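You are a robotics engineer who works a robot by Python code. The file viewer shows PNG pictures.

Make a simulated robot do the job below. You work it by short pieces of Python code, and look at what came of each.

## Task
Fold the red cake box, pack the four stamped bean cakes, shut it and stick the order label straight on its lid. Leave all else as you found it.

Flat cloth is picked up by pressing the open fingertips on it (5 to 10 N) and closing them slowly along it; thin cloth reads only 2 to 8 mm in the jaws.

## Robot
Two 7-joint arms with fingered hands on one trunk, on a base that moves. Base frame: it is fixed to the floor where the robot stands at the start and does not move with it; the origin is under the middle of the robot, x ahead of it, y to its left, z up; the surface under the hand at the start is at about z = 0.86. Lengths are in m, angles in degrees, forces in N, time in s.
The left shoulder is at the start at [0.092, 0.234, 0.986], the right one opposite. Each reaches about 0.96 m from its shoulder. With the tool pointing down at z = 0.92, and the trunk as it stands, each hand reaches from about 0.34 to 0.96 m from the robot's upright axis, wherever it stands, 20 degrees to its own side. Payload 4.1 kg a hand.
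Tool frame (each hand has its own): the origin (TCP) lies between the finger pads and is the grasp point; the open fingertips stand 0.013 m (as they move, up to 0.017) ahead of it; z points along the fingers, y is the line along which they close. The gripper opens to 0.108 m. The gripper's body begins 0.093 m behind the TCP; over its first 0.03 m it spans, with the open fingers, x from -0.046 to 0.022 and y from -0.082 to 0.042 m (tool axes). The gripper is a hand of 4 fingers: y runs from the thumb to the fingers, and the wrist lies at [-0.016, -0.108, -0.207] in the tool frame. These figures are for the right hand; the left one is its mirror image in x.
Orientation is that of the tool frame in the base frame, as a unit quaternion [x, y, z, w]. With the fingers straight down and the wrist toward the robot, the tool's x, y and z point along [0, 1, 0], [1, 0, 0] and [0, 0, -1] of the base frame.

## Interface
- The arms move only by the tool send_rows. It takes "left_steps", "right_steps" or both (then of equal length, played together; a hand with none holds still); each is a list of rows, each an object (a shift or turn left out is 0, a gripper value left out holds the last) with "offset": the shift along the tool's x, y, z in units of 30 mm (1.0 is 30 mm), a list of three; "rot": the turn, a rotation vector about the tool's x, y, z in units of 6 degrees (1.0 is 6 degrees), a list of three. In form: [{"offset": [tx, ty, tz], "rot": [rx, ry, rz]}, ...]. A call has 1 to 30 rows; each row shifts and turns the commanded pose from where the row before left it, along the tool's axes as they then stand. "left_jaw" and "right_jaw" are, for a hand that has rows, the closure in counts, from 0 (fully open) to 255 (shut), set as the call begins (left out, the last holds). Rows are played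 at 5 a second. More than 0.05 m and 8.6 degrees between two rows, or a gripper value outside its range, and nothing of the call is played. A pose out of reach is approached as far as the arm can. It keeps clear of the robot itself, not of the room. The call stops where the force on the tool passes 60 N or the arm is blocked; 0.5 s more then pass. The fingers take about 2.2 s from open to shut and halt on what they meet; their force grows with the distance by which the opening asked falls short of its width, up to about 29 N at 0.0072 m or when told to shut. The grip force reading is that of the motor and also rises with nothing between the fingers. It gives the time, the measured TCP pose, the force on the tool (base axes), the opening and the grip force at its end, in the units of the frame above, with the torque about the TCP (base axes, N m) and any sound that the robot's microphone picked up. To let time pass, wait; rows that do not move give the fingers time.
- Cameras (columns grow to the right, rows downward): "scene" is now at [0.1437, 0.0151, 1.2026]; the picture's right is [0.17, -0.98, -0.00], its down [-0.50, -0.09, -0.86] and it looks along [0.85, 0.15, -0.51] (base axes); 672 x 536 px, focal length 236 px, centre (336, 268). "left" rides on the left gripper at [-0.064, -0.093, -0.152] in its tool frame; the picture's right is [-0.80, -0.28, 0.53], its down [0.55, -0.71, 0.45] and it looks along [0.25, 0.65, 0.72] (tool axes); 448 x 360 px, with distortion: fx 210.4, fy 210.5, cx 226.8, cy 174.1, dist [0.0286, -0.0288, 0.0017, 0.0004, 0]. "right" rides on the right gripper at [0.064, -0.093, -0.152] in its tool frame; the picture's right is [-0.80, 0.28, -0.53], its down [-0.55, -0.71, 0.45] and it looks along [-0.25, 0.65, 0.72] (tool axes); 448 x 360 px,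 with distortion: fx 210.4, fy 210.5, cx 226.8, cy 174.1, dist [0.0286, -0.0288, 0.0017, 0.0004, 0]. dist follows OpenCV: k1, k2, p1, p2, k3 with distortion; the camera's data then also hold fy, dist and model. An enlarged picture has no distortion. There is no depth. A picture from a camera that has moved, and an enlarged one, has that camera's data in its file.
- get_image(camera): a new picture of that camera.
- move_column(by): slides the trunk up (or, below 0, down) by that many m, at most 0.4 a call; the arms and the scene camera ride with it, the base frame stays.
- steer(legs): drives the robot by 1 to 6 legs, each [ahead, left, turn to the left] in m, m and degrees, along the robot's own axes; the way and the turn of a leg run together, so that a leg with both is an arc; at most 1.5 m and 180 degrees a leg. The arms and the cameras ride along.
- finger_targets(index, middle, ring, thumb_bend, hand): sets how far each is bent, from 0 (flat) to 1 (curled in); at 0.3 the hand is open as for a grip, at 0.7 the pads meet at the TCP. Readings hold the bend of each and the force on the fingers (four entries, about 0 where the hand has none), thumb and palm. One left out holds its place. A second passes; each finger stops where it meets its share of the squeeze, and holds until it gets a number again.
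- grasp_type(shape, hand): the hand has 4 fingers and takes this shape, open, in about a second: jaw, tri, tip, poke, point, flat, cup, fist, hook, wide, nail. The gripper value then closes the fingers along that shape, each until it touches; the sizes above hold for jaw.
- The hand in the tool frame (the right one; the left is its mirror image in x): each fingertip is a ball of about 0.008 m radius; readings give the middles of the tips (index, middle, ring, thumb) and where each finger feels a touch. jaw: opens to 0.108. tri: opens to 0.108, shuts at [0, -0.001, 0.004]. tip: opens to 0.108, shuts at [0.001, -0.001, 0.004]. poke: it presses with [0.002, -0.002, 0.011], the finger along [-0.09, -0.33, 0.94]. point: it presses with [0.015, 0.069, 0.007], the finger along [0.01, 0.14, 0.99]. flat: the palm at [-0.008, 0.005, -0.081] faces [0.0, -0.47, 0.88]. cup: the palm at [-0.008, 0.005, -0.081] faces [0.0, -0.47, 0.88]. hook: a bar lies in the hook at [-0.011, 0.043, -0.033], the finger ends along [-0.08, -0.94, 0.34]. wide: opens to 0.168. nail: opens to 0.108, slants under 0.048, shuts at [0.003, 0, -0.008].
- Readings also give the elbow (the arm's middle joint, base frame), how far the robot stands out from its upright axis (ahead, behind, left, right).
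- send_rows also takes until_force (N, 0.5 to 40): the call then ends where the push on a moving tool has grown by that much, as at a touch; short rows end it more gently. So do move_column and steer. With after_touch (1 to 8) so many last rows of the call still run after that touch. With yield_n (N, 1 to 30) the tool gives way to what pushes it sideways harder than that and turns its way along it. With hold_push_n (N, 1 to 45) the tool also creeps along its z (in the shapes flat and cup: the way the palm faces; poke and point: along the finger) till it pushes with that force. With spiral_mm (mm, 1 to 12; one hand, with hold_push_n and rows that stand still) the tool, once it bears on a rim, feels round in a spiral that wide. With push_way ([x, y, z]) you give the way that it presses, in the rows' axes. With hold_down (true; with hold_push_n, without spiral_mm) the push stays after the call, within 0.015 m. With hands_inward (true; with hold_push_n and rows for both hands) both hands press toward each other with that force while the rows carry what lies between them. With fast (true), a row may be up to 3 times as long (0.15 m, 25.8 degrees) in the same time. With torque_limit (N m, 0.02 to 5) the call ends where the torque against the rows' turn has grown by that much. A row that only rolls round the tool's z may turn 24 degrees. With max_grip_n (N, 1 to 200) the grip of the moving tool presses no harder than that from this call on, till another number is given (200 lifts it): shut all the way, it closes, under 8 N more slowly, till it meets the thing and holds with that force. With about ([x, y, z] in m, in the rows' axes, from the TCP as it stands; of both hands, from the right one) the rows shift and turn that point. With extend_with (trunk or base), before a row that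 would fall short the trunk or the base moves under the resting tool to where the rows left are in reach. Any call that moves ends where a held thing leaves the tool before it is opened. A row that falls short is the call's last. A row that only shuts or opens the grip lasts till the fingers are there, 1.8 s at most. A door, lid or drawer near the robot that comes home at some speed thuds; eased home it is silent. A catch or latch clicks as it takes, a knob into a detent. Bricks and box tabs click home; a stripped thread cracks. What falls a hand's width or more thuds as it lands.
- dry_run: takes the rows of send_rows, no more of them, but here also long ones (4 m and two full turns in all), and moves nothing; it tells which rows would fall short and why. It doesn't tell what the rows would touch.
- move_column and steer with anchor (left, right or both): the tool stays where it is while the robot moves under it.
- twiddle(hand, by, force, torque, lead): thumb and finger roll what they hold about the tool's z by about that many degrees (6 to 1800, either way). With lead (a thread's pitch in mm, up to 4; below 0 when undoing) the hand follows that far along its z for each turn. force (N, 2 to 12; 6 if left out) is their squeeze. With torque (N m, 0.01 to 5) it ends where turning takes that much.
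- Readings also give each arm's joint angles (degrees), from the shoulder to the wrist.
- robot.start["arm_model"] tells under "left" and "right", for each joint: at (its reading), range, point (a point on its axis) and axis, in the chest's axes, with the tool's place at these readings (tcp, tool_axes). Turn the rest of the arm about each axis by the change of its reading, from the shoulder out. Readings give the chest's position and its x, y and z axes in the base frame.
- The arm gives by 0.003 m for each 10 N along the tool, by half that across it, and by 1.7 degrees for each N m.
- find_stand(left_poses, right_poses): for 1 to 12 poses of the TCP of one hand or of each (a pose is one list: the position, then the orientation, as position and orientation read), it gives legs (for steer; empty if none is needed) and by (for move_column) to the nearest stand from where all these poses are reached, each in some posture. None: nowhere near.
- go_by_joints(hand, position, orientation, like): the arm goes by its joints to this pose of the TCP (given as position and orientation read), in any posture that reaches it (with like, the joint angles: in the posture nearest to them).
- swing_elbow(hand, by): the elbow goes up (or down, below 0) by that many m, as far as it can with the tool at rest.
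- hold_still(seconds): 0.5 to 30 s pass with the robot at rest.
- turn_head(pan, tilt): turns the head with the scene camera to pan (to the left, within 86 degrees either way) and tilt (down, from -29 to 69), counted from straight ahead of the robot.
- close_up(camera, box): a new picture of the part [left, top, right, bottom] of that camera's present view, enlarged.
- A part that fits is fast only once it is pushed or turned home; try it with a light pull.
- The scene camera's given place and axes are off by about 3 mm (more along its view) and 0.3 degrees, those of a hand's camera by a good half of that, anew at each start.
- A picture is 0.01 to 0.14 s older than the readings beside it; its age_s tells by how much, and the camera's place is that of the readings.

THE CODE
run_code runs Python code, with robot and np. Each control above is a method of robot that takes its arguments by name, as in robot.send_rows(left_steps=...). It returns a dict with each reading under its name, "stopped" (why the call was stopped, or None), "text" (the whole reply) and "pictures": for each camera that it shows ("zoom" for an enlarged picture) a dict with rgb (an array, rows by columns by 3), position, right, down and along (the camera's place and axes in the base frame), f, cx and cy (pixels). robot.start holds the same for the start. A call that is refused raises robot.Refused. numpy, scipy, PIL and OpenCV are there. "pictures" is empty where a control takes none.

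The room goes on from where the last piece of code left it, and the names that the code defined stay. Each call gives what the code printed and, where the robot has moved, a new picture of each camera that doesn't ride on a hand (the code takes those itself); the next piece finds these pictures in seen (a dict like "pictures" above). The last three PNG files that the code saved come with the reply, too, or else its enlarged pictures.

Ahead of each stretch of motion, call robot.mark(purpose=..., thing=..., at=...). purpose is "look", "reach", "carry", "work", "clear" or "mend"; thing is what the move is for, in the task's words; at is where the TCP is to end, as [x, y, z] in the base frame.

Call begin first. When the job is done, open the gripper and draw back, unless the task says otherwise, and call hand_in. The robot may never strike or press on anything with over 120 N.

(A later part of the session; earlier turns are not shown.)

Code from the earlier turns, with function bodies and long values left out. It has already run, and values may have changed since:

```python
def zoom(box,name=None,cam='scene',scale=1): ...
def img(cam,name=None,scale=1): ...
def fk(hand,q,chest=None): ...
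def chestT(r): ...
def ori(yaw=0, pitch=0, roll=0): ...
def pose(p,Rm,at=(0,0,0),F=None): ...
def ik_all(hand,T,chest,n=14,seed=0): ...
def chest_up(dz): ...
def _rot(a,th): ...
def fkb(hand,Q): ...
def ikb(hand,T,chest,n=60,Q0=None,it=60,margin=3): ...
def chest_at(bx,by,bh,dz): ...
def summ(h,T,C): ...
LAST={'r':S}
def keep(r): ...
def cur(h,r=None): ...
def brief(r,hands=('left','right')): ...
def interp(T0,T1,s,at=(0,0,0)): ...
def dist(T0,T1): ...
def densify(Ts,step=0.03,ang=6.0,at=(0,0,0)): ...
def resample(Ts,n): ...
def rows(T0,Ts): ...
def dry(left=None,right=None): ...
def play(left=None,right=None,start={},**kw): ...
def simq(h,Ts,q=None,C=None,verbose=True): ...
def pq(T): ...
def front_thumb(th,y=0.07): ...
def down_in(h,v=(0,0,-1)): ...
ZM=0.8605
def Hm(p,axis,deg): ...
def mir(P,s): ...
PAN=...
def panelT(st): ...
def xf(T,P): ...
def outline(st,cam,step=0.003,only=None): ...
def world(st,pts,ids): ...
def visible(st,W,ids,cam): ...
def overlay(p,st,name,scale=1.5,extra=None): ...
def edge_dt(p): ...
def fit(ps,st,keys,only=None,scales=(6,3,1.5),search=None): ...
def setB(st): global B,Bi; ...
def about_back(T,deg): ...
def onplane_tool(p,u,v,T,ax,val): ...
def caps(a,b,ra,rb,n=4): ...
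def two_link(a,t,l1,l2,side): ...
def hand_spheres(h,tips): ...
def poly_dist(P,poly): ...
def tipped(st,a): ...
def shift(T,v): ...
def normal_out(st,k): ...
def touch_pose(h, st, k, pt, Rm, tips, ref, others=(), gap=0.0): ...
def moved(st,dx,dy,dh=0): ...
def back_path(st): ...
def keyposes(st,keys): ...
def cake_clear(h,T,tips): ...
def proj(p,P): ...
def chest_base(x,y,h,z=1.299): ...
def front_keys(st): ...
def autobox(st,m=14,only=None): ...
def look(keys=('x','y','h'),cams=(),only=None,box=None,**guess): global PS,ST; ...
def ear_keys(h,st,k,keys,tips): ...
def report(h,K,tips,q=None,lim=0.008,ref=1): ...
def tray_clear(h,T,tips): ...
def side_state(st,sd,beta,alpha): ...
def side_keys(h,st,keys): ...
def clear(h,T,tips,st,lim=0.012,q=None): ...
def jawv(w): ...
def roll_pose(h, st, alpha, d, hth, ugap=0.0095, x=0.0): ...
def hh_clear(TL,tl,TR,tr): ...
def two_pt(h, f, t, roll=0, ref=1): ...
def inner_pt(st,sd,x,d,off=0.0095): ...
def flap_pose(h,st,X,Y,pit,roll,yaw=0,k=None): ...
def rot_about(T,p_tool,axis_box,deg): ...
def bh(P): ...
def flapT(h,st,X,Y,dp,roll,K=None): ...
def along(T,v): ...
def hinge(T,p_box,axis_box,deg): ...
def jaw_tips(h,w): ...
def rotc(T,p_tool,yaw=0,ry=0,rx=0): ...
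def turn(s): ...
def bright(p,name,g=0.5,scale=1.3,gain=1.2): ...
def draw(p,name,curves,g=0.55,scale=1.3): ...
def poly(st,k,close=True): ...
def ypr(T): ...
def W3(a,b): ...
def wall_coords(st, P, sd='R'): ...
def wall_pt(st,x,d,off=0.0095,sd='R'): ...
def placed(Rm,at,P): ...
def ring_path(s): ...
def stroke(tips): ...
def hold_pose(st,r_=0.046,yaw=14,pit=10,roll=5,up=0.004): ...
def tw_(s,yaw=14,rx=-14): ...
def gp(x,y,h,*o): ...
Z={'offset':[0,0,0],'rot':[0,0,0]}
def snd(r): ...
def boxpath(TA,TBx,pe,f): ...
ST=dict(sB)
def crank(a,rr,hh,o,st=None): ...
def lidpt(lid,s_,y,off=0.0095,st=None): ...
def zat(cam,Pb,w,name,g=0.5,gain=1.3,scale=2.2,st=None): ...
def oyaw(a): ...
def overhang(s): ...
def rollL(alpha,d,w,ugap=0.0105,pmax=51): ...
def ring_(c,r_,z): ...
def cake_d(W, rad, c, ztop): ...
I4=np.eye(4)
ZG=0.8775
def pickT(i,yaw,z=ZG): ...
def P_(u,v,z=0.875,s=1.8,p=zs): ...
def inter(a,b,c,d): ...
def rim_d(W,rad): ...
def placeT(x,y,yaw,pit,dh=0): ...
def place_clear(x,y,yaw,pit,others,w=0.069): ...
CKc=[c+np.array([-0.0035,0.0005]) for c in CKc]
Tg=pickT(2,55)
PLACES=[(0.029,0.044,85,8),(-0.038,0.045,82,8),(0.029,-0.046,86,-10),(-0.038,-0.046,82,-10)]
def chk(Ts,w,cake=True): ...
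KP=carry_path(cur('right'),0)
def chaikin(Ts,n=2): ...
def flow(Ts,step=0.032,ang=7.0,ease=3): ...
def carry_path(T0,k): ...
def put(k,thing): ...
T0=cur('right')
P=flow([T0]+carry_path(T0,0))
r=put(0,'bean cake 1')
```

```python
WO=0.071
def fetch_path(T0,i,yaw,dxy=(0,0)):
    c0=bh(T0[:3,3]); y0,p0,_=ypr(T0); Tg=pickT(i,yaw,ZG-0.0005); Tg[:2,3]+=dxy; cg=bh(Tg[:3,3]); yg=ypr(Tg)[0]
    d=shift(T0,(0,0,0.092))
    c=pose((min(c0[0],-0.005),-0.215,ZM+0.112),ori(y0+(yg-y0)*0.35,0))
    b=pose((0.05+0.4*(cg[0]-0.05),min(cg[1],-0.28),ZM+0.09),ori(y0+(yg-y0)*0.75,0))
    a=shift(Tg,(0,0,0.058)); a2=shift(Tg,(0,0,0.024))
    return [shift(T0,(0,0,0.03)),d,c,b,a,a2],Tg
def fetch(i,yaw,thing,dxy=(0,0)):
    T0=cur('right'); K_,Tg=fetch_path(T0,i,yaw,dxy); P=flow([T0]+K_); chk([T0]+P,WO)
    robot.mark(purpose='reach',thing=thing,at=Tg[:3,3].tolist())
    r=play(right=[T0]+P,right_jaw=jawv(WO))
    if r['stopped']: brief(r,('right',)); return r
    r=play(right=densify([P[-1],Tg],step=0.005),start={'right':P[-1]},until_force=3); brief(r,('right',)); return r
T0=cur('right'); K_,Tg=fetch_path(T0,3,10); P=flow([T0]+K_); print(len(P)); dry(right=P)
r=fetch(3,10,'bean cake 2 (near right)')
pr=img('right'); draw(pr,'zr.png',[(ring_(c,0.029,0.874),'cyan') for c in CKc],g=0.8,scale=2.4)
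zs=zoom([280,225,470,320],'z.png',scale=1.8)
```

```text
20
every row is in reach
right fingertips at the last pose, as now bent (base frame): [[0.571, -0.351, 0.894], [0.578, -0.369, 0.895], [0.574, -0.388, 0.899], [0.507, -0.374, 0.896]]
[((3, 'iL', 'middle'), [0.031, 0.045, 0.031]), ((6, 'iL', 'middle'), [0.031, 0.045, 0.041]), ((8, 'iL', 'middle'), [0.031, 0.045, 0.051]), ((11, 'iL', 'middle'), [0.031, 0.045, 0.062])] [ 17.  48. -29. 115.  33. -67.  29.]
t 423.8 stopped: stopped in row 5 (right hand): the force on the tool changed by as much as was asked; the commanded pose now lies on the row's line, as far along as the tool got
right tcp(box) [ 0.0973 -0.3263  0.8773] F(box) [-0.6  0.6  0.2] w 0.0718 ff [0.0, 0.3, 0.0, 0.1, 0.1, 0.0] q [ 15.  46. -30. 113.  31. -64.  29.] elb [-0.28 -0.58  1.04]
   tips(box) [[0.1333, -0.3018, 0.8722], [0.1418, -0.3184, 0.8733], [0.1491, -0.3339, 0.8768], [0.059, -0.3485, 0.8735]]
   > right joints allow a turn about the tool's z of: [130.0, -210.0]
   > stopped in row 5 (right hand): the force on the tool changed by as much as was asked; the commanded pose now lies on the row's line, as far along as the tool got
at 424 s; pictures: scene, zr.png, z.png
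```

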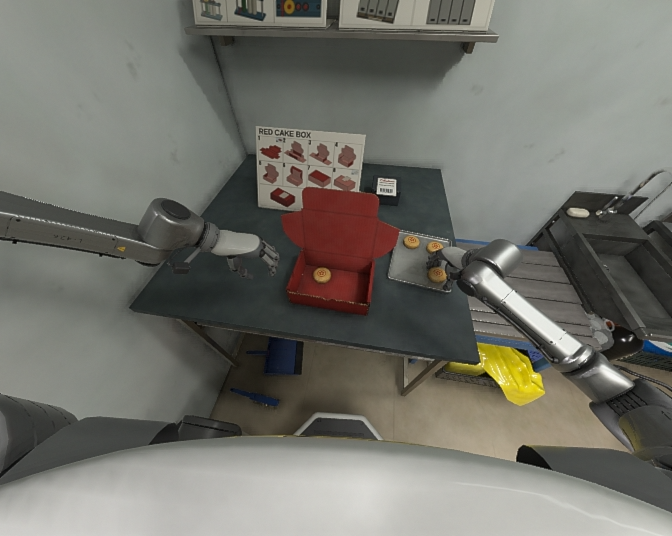

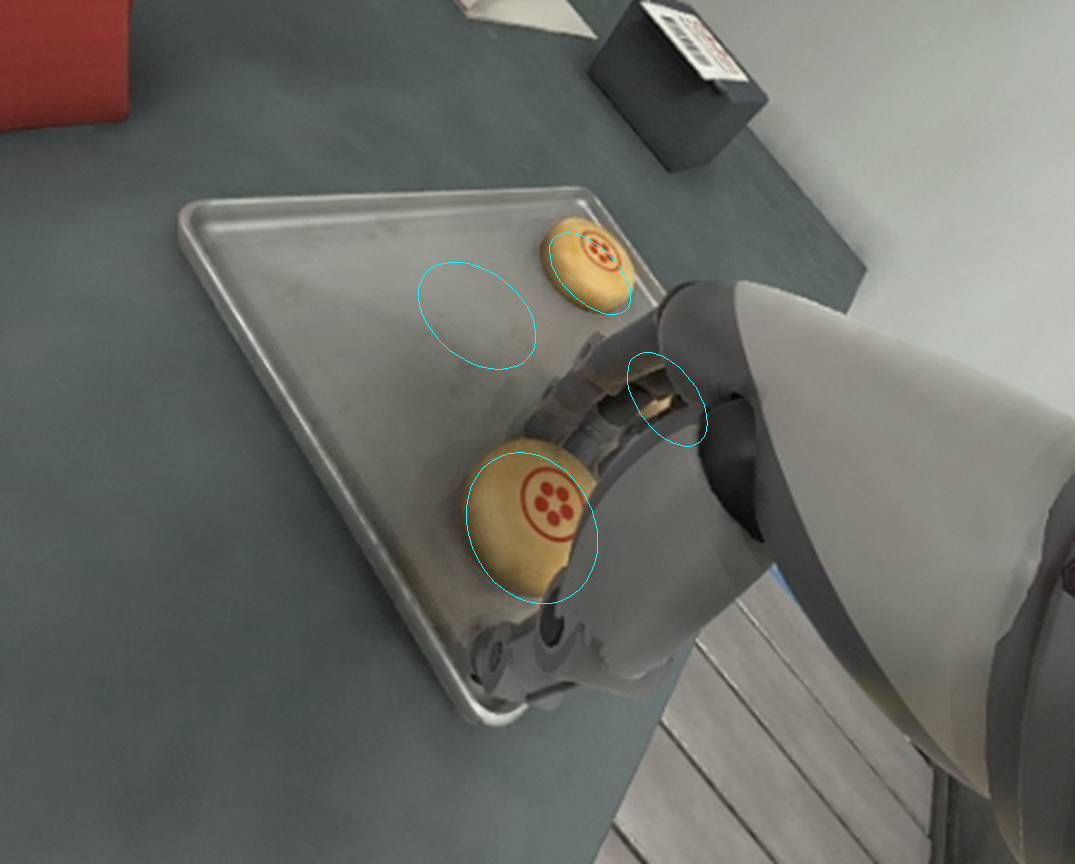

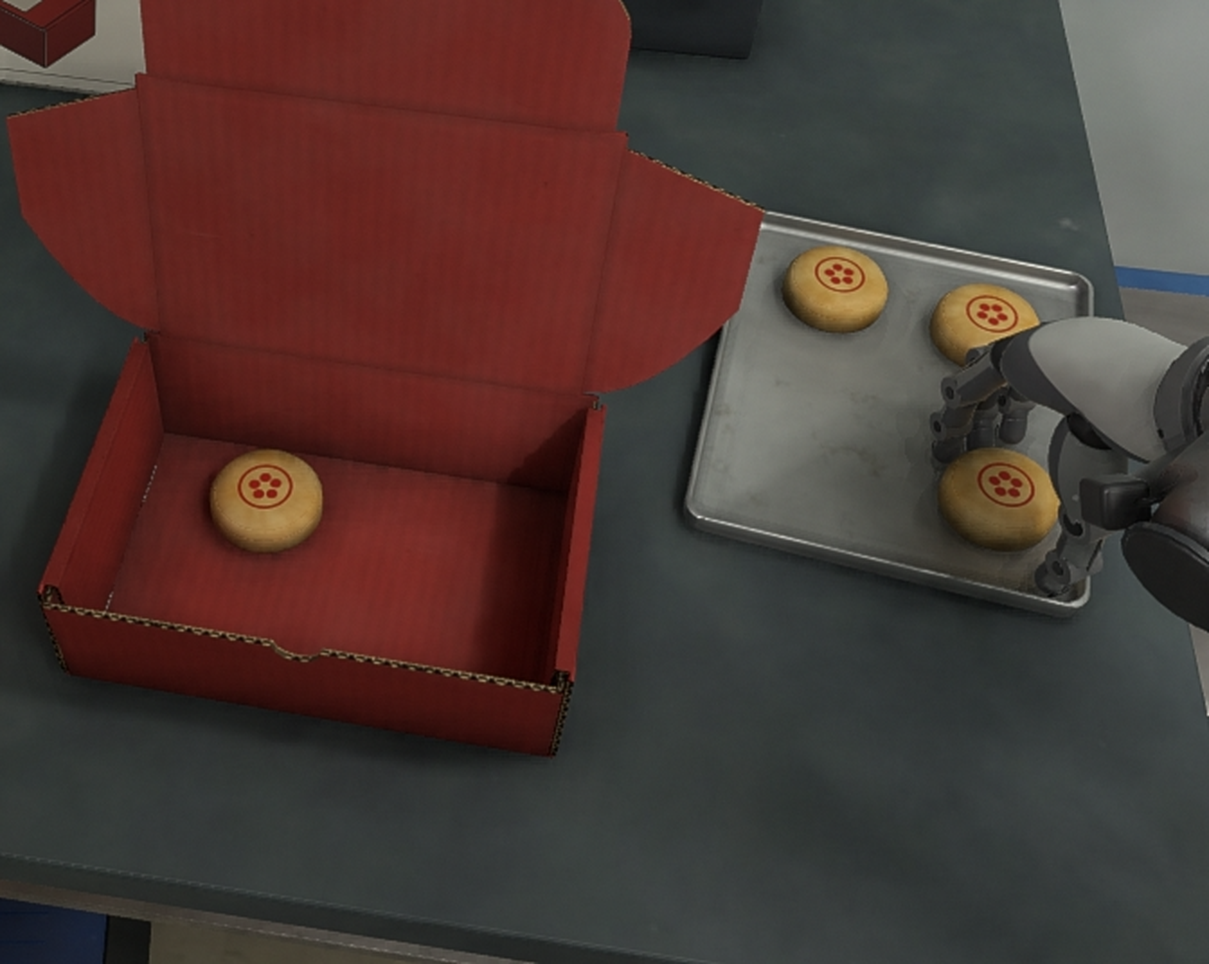

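```python
ZG=0.8795; CKc=[c+np.array([0.002,0]) for c in CKc]
T0=cur('right'); T1=along(T0,(0.001,0.003,-0.0015))
r=play(right=[T1],right_jaw=255,max_grip_n=6)
r=keep(robot.send_rows(right_steps=[Z],right_jaw=255,max_grip_n=6)); brief(r,('right',)); print(r['right_gripper_force'])
if r['right_width']>0.045 and r['right_finger forces'][4]>3:
    look(keys=('x','y','h'),cams=('left',))
    r=put(1,'bean cake 2')
zs=zoom([280,225,470,320],'z.png',scale=1.8)
```

```text
t 425.2 stopped: None
right tcp(box) [ 0.1004 -0.3256  0.8778] F(box) [-0.1  0.5  0. ] w 0.0532 ff [2.3, 1.7, 0.1, 0.1, 4.1, 0.1] q [ 16.  46. -30. 113.  31. -65.  29.] elb [-0.27 -0.57  1.04]
   tips(box) [[0.1275, -0.3047, 0.8736], [0.1357, -0.3212, 0.8735], [0.1373, -0.3411, 0.8766], [0.0701, -0.3422, 0.876]]
   > left_mean force: [0.15, -0.02, -0.01]
   > right_mean force: [0.31, 0.07, 0.37]
   > right_touch: [[0.0055, 0.0272, 0.0032], [-0.0085, 0.0285, 0.0045], -, [-0.0025, -0.0284, 0.001]]
   > right joints allow a turn about the tool's z of: [130.0, -210.0]
5.4
fit {'x': 0.5239, 'y': -0.0228, 'h': -13.6} inl 0.67
[((6, 'iL', 'middle'), [-0.039, 0.045, 0.02]), ((7, 'iL', 'middle'), [-0.039, 0.045, 0.034]), ((11, 'iL', 'middle'), [-0.039, 0.045, 0.044])] [ 34.  22. -57. 109.  43. -59.  -1.]
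t 432.0 stopped: None
right tcp(box) [-0.0399  0.0436  0.8813] F(box) [ 0.3 -0.2  0.6] w 0.0513 ff [2.5, 2.7, 0.0, 0.0, 5.2, 0.1] q [ 34.  23. -57. 111.  42. -59.   0.] elb [-0.18 -0.4   1.01]
   tips(box) [[-0.0443, 0.0778, 0.8824], [-0.0253, 0.0763, 0.8818], [-0.0075, 0.0671, 0.8841], [-0.0424, 0.0095, 0.874]]
   > right_touch: [[0.0066, 0.0286, 0.0044], [-0.0095, 0.0282, 0.0037], -, [-0.0029, -0.0291, 0.0032]]
   > right joints allow a turn about the tool's z of: [80.0, -160.0]
[]
at 432 s; pictures: scene, a.png, b.png, z.png
```

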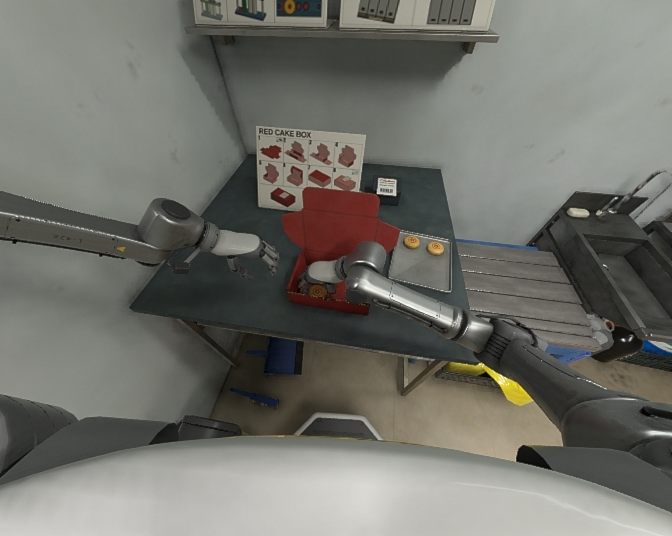

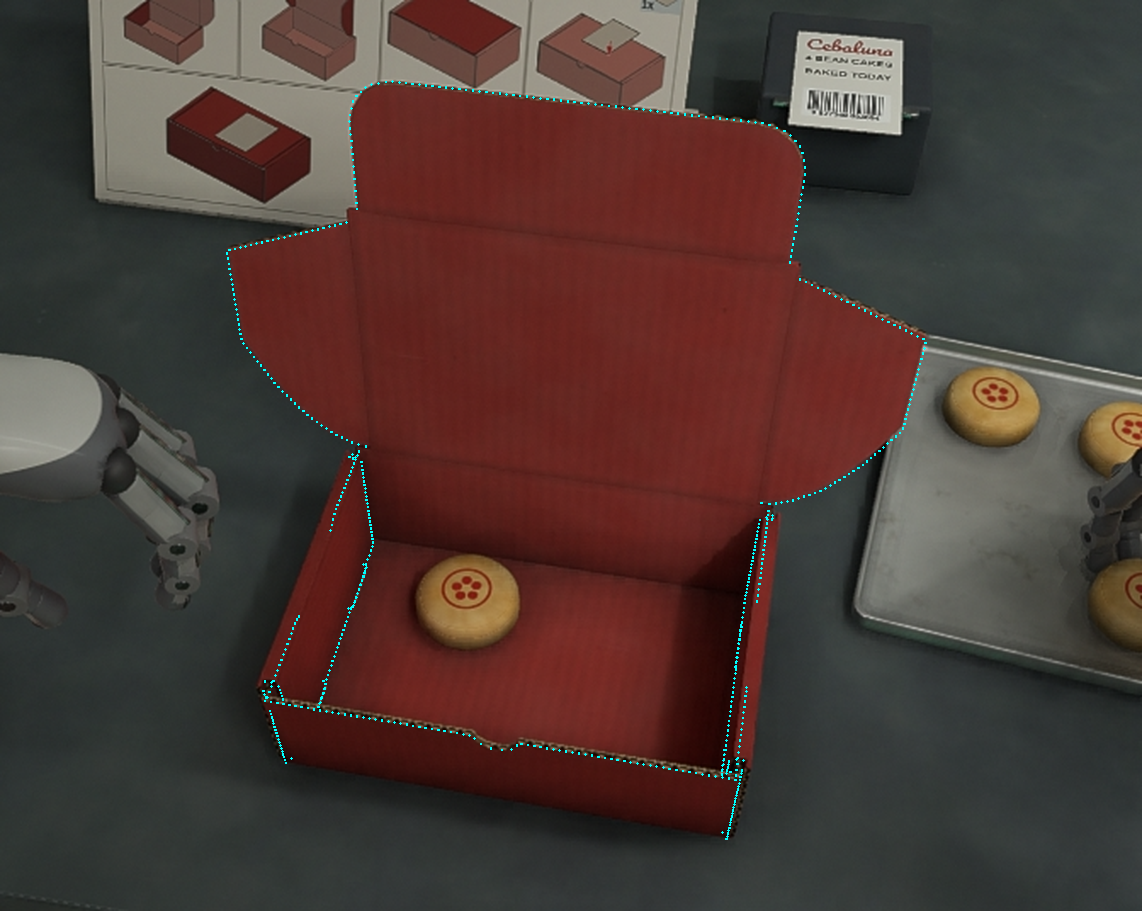

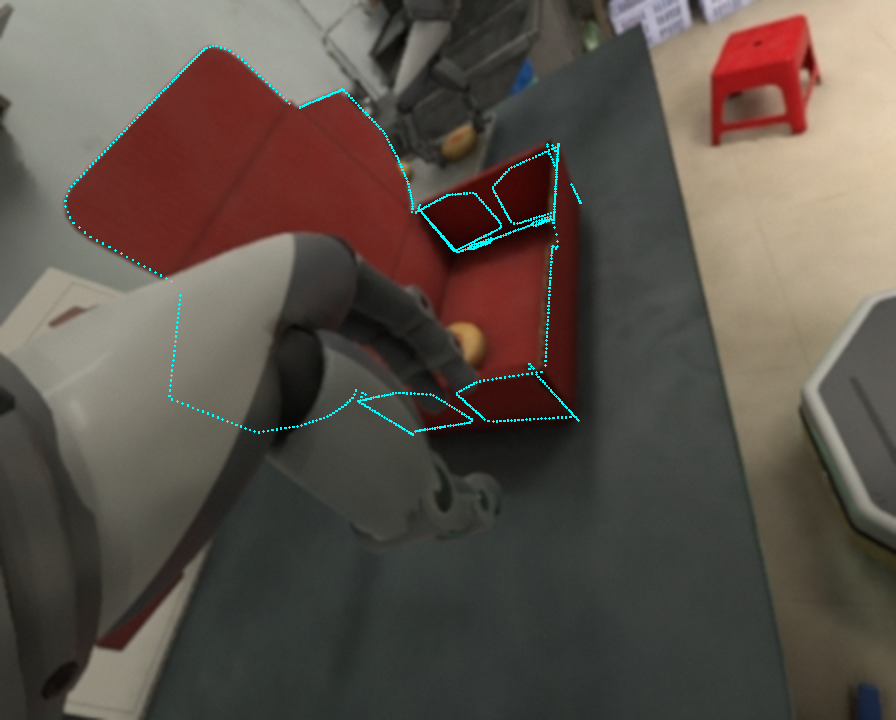

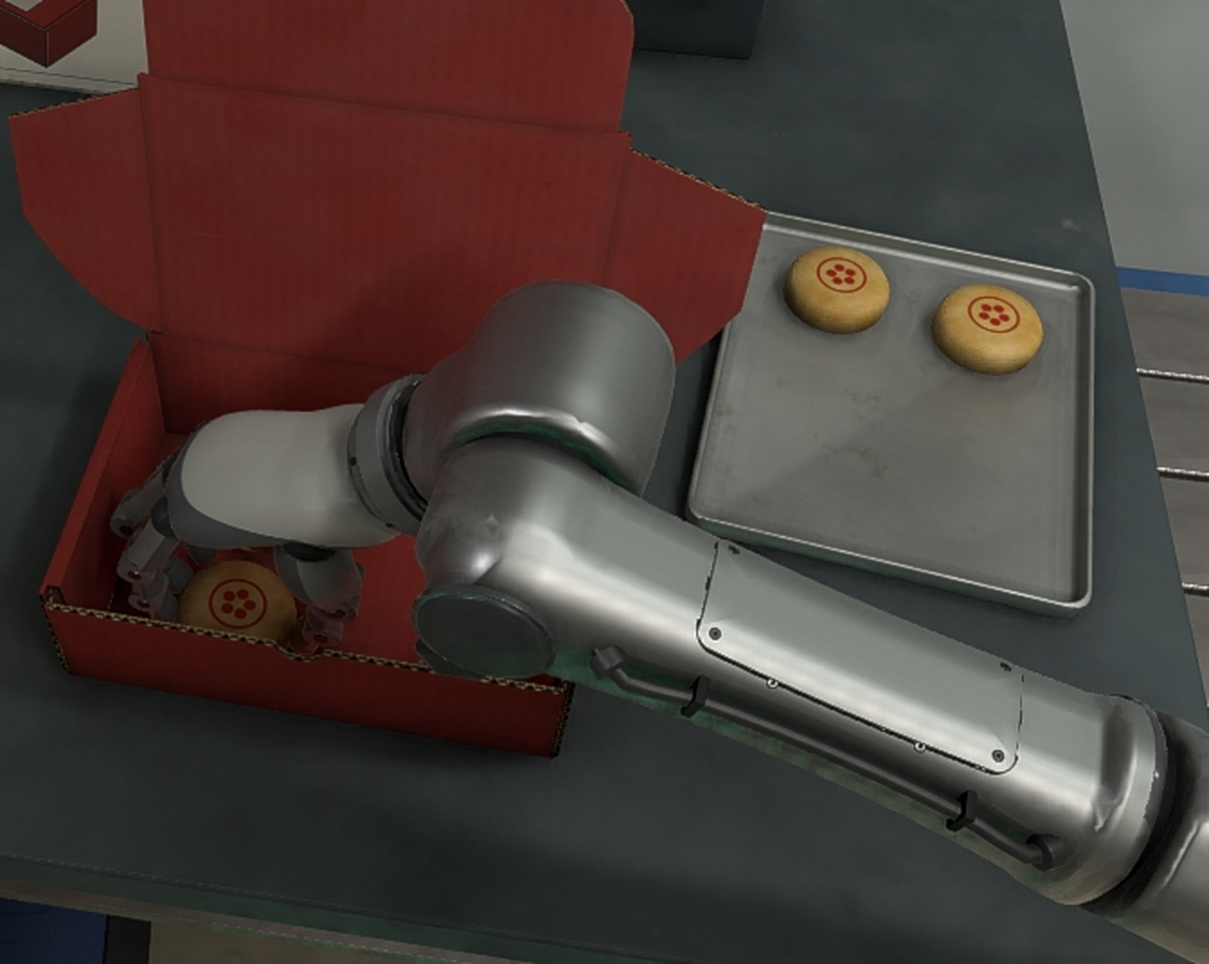

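```python
Sp,N=hand_spheres('right',jaw_tips('right',WO))
for yaw in (30,38,45):
    W=xf(pickT(1,yaw,ZG),Sp[:,:3]); print(yaw,round(cake_d(W,Sp[:,3],CKc[0],0.889),4),round(rim_d(W,Sp[:,3]),4))
for yaw in (50,60,66,72):
    W=xf(pickT(0,yaw,ZG),Sp[:,:3]); print(yaw,round(rim_d(W,Sp[:,3]),4))
def pickT(i,yaw,z=None): return pose((CKc[i][0],CKc[i][1],ZG if z is None else z),ori(yaw,0),at=(-0.0015,-0.001,0),F=I4)
r=fetch(1,40,'bean cake 3 (far right)')
pr=img('right'); draw(pr,'zr.png',[(ring_(c,0.029,0.876),'cyan') for c in CKc[:2]],g=0.8,scale=2.4)
zs=zoom([280,225,470,320],'z.png',scale=1.8)
```

```text
30 0.0078 0.0029
38 0.0043 0.0054
45 0.0025 0.006
50 0.0013
60 0.002
66 0.0025
72 0.0022
[((6, 'iL', 'middle'), [-0.04, 0.044, 0.032]), ((9, 'iL', 'middle'), [-0.04, 0.044, 0.042]), ((11, 'iL', 'middle'), [-0.04, 0.044, 0.053])] [ 40.  47. -36.  81.  73. -58. -22.]
t 440.1 stopped: None
right tcp(box) [ 0.2248 -0.3254  0.878 ] F(box) [-0.4  0.3  0.5] w 0.0714 ff [0.1, 0.3, 0.0, 0.1, 0.0, 0.0] q [ 39.  46. -36.  79.  72. -57. -24.] elb [-0.16 -0.53  1.11]
   tips(box) [[0.2429, -0.2855, 0.8741], [0.2577, -0.296, 0.8739], [0.2739, -0.3066, 0.8771], [0.2035, -0.3639, 0.8745]]
   > right_touch: [-, [-0.0152, 0.043, 0.0128], -, -]
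   > right joints allow a turn about the tool's z of: [170.0, -50.0]
at 440 s; pictures: scene, zr.png, z.png
```

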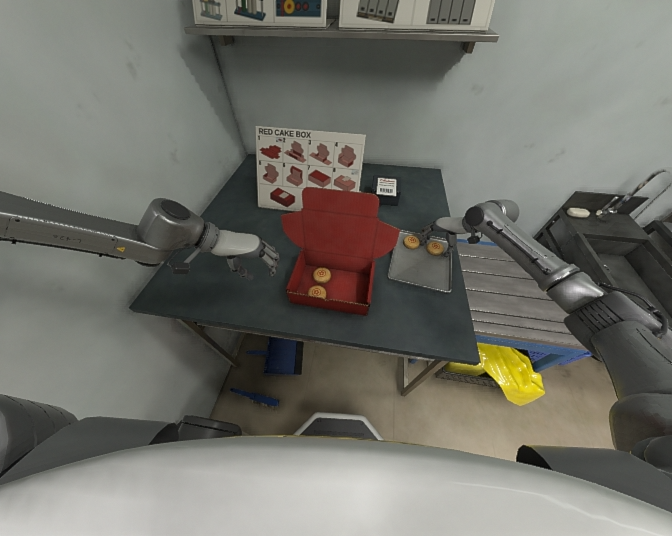

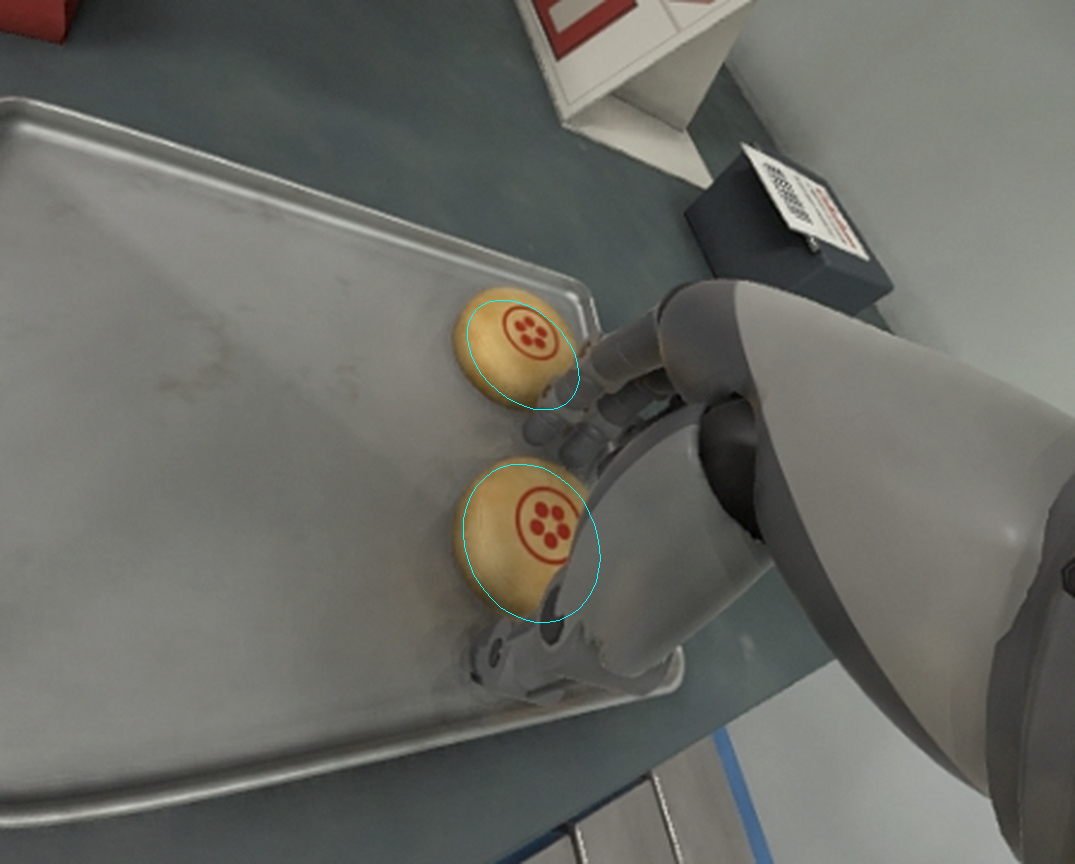

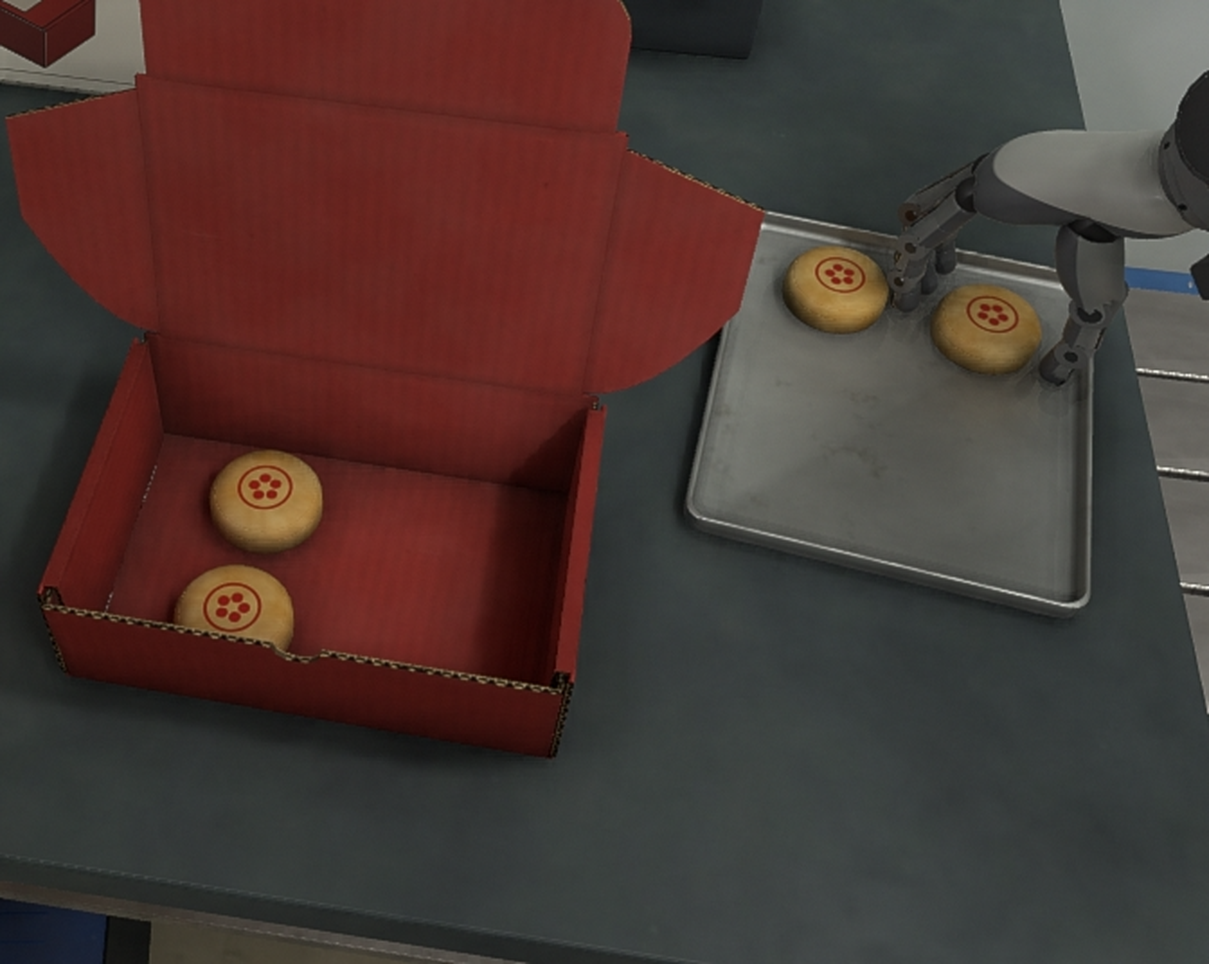

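```python
zd1=zoom([280,50,380,135],cam='right'); bright(zd1,'zd.png',scale=2.2,g=0.7,gain=1.1)
def grab():
    T0=cur('right'); r=play(right=[along(T0,(0,0,-0.002))],right_jaw=255,max_grip_n=6)
    r=keep(robot.send_rows(right_steps=[Z],right_jaw=255,max_grip_n=6)); brief(r,('right',)); print(r['right_gripper_force'])
    return r['right_width']>0.045 and r['right_finger forces'][4]>3
if grab(): r=put(2,'bean cake 3')
zs=zoom([280,225,470,320],'z.png',scale=1.8)
pr=img('right'); bright(pr,'zr.png',scale=2.2,g=0.7,gain=1.1)
```

```text
t 441.5 stopped: None
right tcp(box) [ 0.2246 -0.3248  0.8792] F(box) [ 0.5 -0.7  0.1] w 0.0528 ff [2.6, 2.2, 0.1, 0.0, 4.5, 0.1] q [ 39.  46. -36.  79.  73. -57. -24.] elb [-0.15 -0.53  1.11]
   tips(box) [[0.237, -0.2922, 0.8752], [0.253, -0.3033, 0.8747], [0.264, -0.3178, 0.8783], [0.2055, -0.3556, 0.8765]]
   > left_mean force: [0.14, 0.12, -0.06]
   > right_mean force: [0.22, 0.24, -0.21]
   > right_touch: [[0.0064, 0.0267, 0.0033], [-0.0089, 0.0278, 0.0044], -, [-0.0033, -0.029, 0.0033]]
   > right joints allow a turn about the tool's z of: [170.0, -50.0]
5.9
[((3, 'iR', 'thumb'), [0.028, -0.046, 0.02]), ((8, 'iR', 'thumb'), [0.028, -0.046, 0.034]), ((11, 'K', 'ring'), [0.028, -0.046, 0.045]), ((12, 'lid', 'palm'), [0.028, -0.046, 0.055])] [ 45.  29. -57. 103.  58. -72.  -9.]
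t 448.3 stopped: stopped in row 4 (right hand): the force on the tool changed by as much as was asked; the commanded pose now lies on the row's line, as far along as the tool got
right tcp(box) [ 0.029  -0.0464  0.8818] F(box) [0.2 0.6 0.6] w 0.0505 ff [2.7, 2.6, 0.0, 0.1, 5.2, 0.1] q [ 45.  30. -57. 104.  58. -72.  -8.] elb [-0.12 -0.42  1.08]
   tips(box) [[0.022, -0.0151, 0.8707], [0.0416, -0.015, 0.872], [0.0588, -0.0216, 0.8759], [0.0292, -0.0826, 0.8852]]
   > right_touch: [[0.0081, 0.0267, 0.0045], [-0.0089, 0.0275, 0.004], -, [-0.0039, -0.0294, 0.0029]]
   > right joints allow a turn about the tool's z of: [120.0, -170.0]
   > stopped in row 4 (right hand): the force on the tool changed by as much as was asked; the commanded pose now lies on the row's line, as far along as the tool got
[]
at 448 s; pictures: scene, zd.png, z.png, zr.png
```

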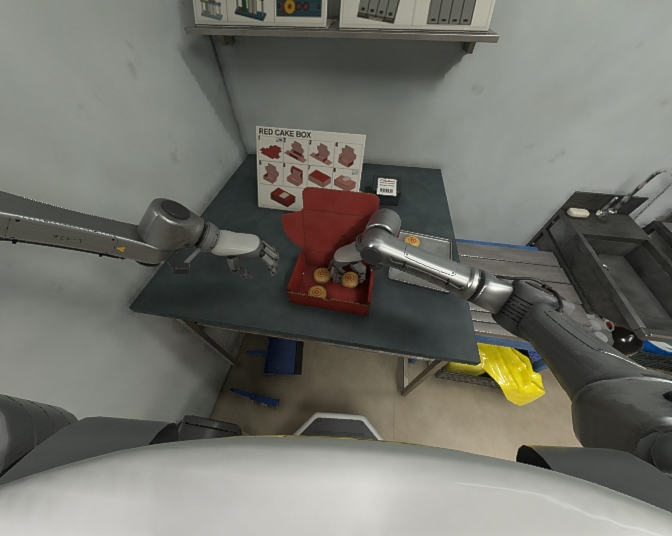

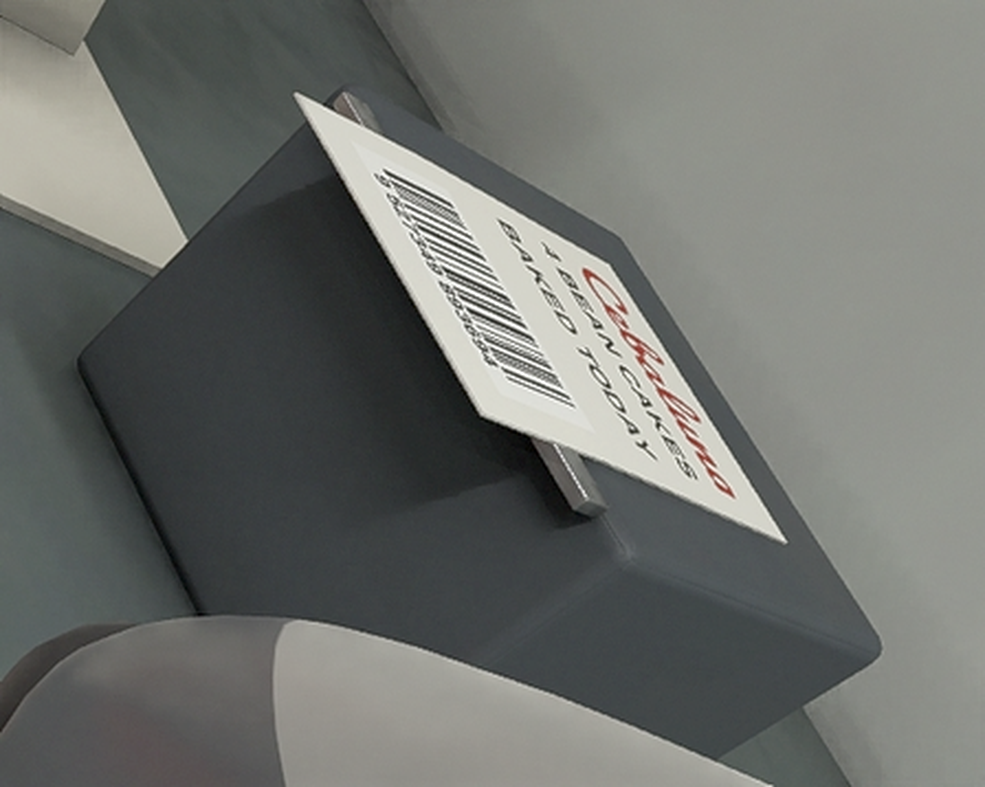

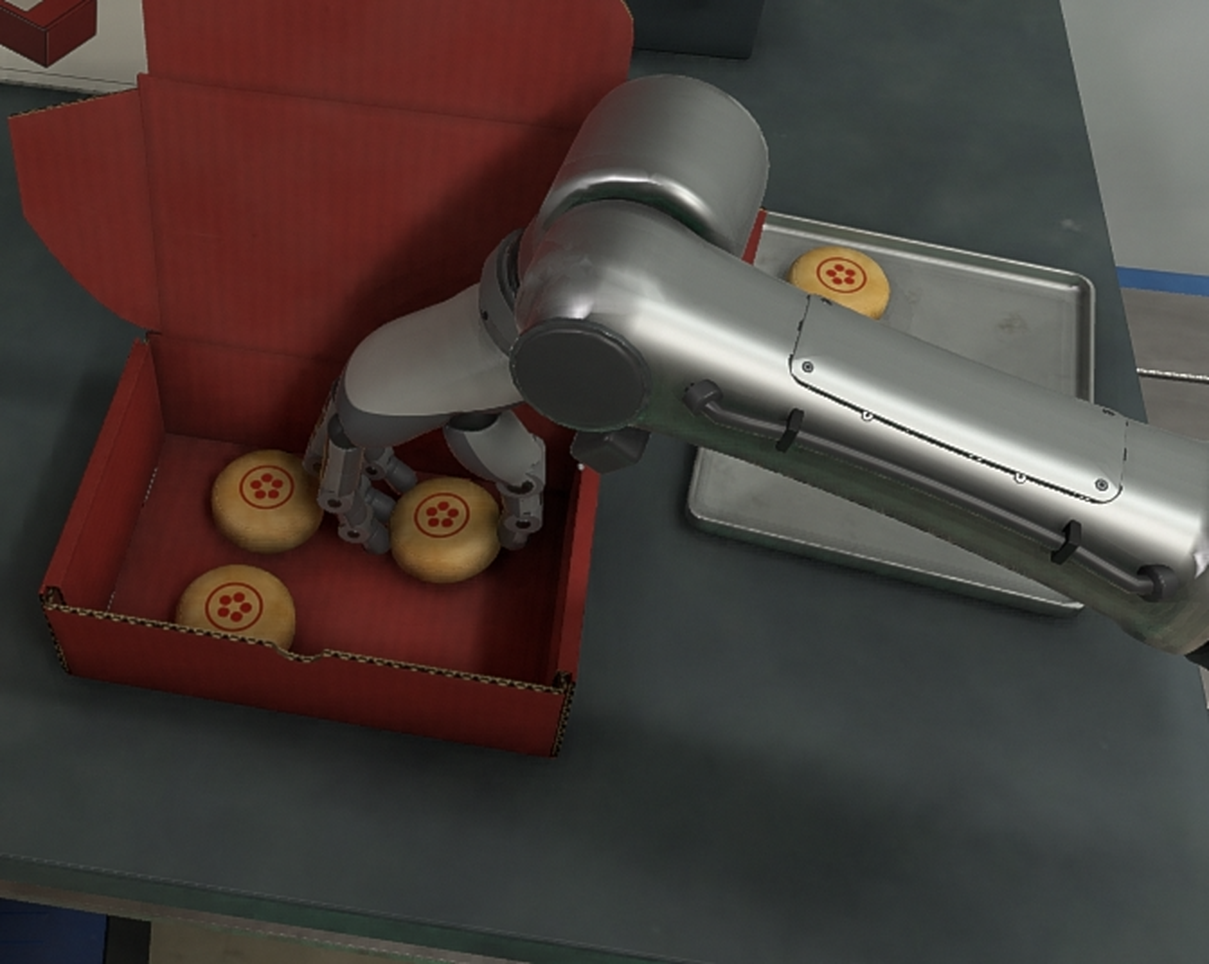

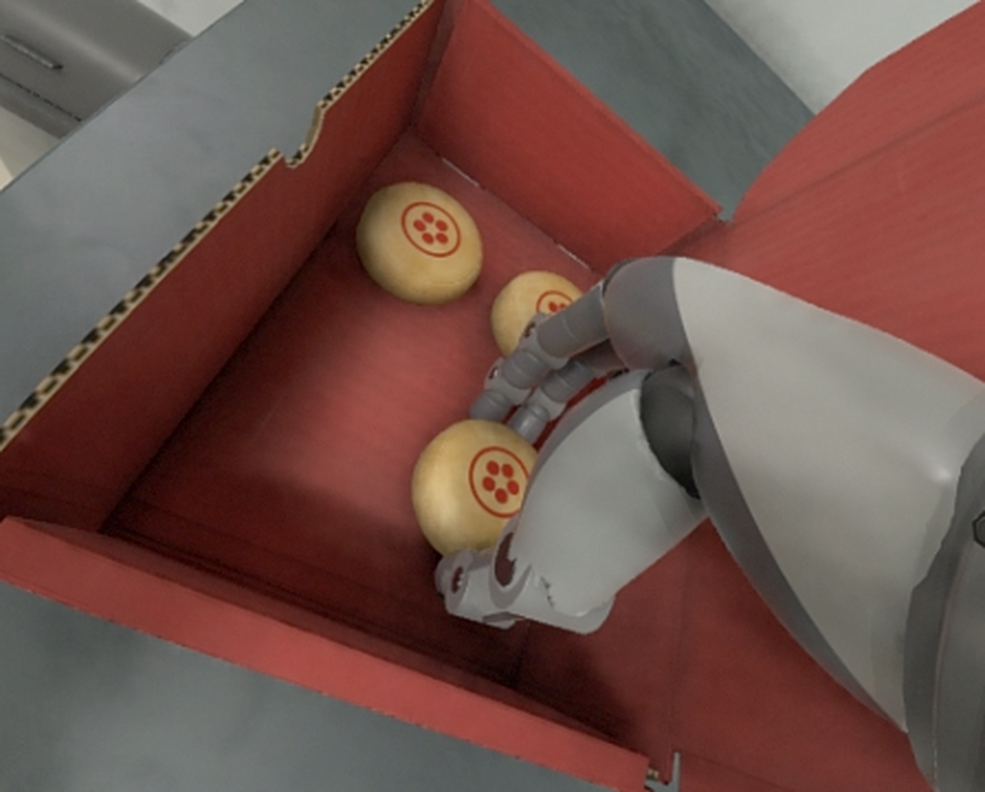

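```python
import inspect
print(PAN)
p=img('scene'); bright(p,'a.png',scale=1.6,g=0.8,gain=1.0)
z=zoom([230,200,530,440]); bright(z,'b.png',scale=1.5,g=0.7,gain=1.1)
pr=img('right'); bright(pr,'c.png',scale=2,g=0.7,gain=1.1)
```

```text
{'floor': (None, None, None, [(-0.077, 0.118), (0.077, 0.118), (0.077, -0.118), (-0.077, -0.118)]), 'F': ('floor', (-0.077, 0, 0), (0, 1, 0), [(-0.077, 0.1155), (-0.15, 0.1155), (np.float64(-0.15), np.float64(0.011)), (np.float64(-0.1445), np.float64(0.009526279441628826)), (np.float64(-0.14047372055837118), np.float64(0.0055000000000000005)), (np.float64(-0.13899999999999998), np.float64(6.735557395310442e-19)), (np.float64(-0.14047372055837118), np.float64(-0.005499999999999997)), (np.float64(-0.1445), np.float64(-0.009526279441628822)), (np.float64(-0.15), np.float64(-0.011)), (-0.15, -0.1155), (-0.077, -0.1155)]), 'K': ('floor', (0.077, 0, 0), (0, -1, 0), [(0.077, 0.1155), (0.15, 0.1155), (0.15, -0.1155), (0.077, -0.1155)]), 'lid': ('K', (0.15, 0, 0), (0, -1, 0), [(0.15, 0.1075), (0.301, 0.1075), (0.301, -0.1075), (0.15, -0.1075)]), 'tuck': ('lid', (0.301, 0, 0), (0, -1, 0), [(0.301, 0.103), (0.349, 0.103), (0.359, 0.1), (0.366, 0.093), (0.369, 0.083), (0.369, -0.083), (0.366, -0.093), (0.359, -0.1), (0.349, -0.103), (0.301, -0.103)]), 'eFL': ('F', (0, 0.1155, 0), (1, 0, 0), [(-0.08, 0.1155), (-0.08, 0.184), (-0.084, 0.188), (-0.132, 0.188), (-0.145, 0.163), (-0.148, 0.1155)]), 'eKL': ('K', (0, 0.1155, 0), (1, 0, 0), [(0.08, 0.1155), (0.08, 0.184), (0.084, 0.188), (0.133, 0.188), (0.146, 0.163), (0.1485, 0.1155)]), 'dL': ('lid', (0, 0.1075, 0), (1, 0, 0), [(0.153, 0.1075), (0.154, 0.116), (0.16, 0.127), (0.17, 0.14), (0.19, 0.156), (0.217, 0.1715), (0.272, 0.1715), (0.295, 0.1075)]), 'oL': ('floor', (0, 0.118, 0), (1, 0, 0), [(-0.078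, 0.118), (-0.078, 0.192), (0.079, 0.192), (0.079, 0.118)]), 'sL': ('oL', (0, 0.192, 0), (1, 0, 0), [(-0.0745, 0.192), (-0.0745, 0.1985), (0.0745, 0.1985), (0.0745, 0.192)]), 'iL': ('sL', (0, 0.1985, 0), (1, 0, 0), [(-0.0745, 0.1985), (-0.0715, 0.27), (-0.055, 0.27), (-0.054, 0.273), (-0.027, 0.273), (-0.026, 0.27), (0.026, 0.27), (0.027, 0.273), (0.054, 0.273), (0.055, 0.27), (0.072, 0.27), (0.0745, 0.1985)]), 'eFR': ('F', (0, -0.1155, 0), (-1, 0, 0), [(-0.08, -0.1155), (-0.08, -0.184), (-0.084, -0.188), (-0.132, -0.188), (-0.145, -0.163), (-0.148, -0.1155)]), 'eKR': ('K', (0, -0.1155, 0), (-1, 0, 0), [(0.08, -0.1155), (0.08, -0.184), (0.084, -0.188), (0.133, -0.188), (0.146, -0.163), (0.1485, -0.1155)]), 'dR': ('lid', (0, -0.1075, 0), (-1, 0, 0), [(0.153, -0.1075), (0.154, -0.116), (0.16, -0.127), (0.17, -0.14), (0.19, -0.156), (0.217, -0.1715), (0.272, -0.1715), (0.295, -0.1075)]), 'oR': ('floor', (0, -0.118, 0), (-1, 0, 0), [(-0.078, -0.118), (-0.078, -0.192), (0.079, -0.192), (0.079, -0.118)]), 'sR': ('oR', (0, -0.192, 0), (-1, 0, 0), [(-0.0745, -0.192), (-0.0745, -0.1985), (0.0745, -0.1985), (0.0745, -0.192)]), 'iR': ('sR', (0, -0.1985, 0), (-1, 0, 0), [(-0.0745, -0.1985), (-0.0715, -0.27), (-0.055, -0.27), (-0.054, -0.273), (-0.027, -0.273), (-0.026, -0.27), (0.026, -0.27), (0.027, -0.273), (0.054, -0.273), (0.055, -0.27), (0.072, -0.27), (0.0745, -0.1985)])}
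at 448 s; pictures: a.png, b.png, c.png
```

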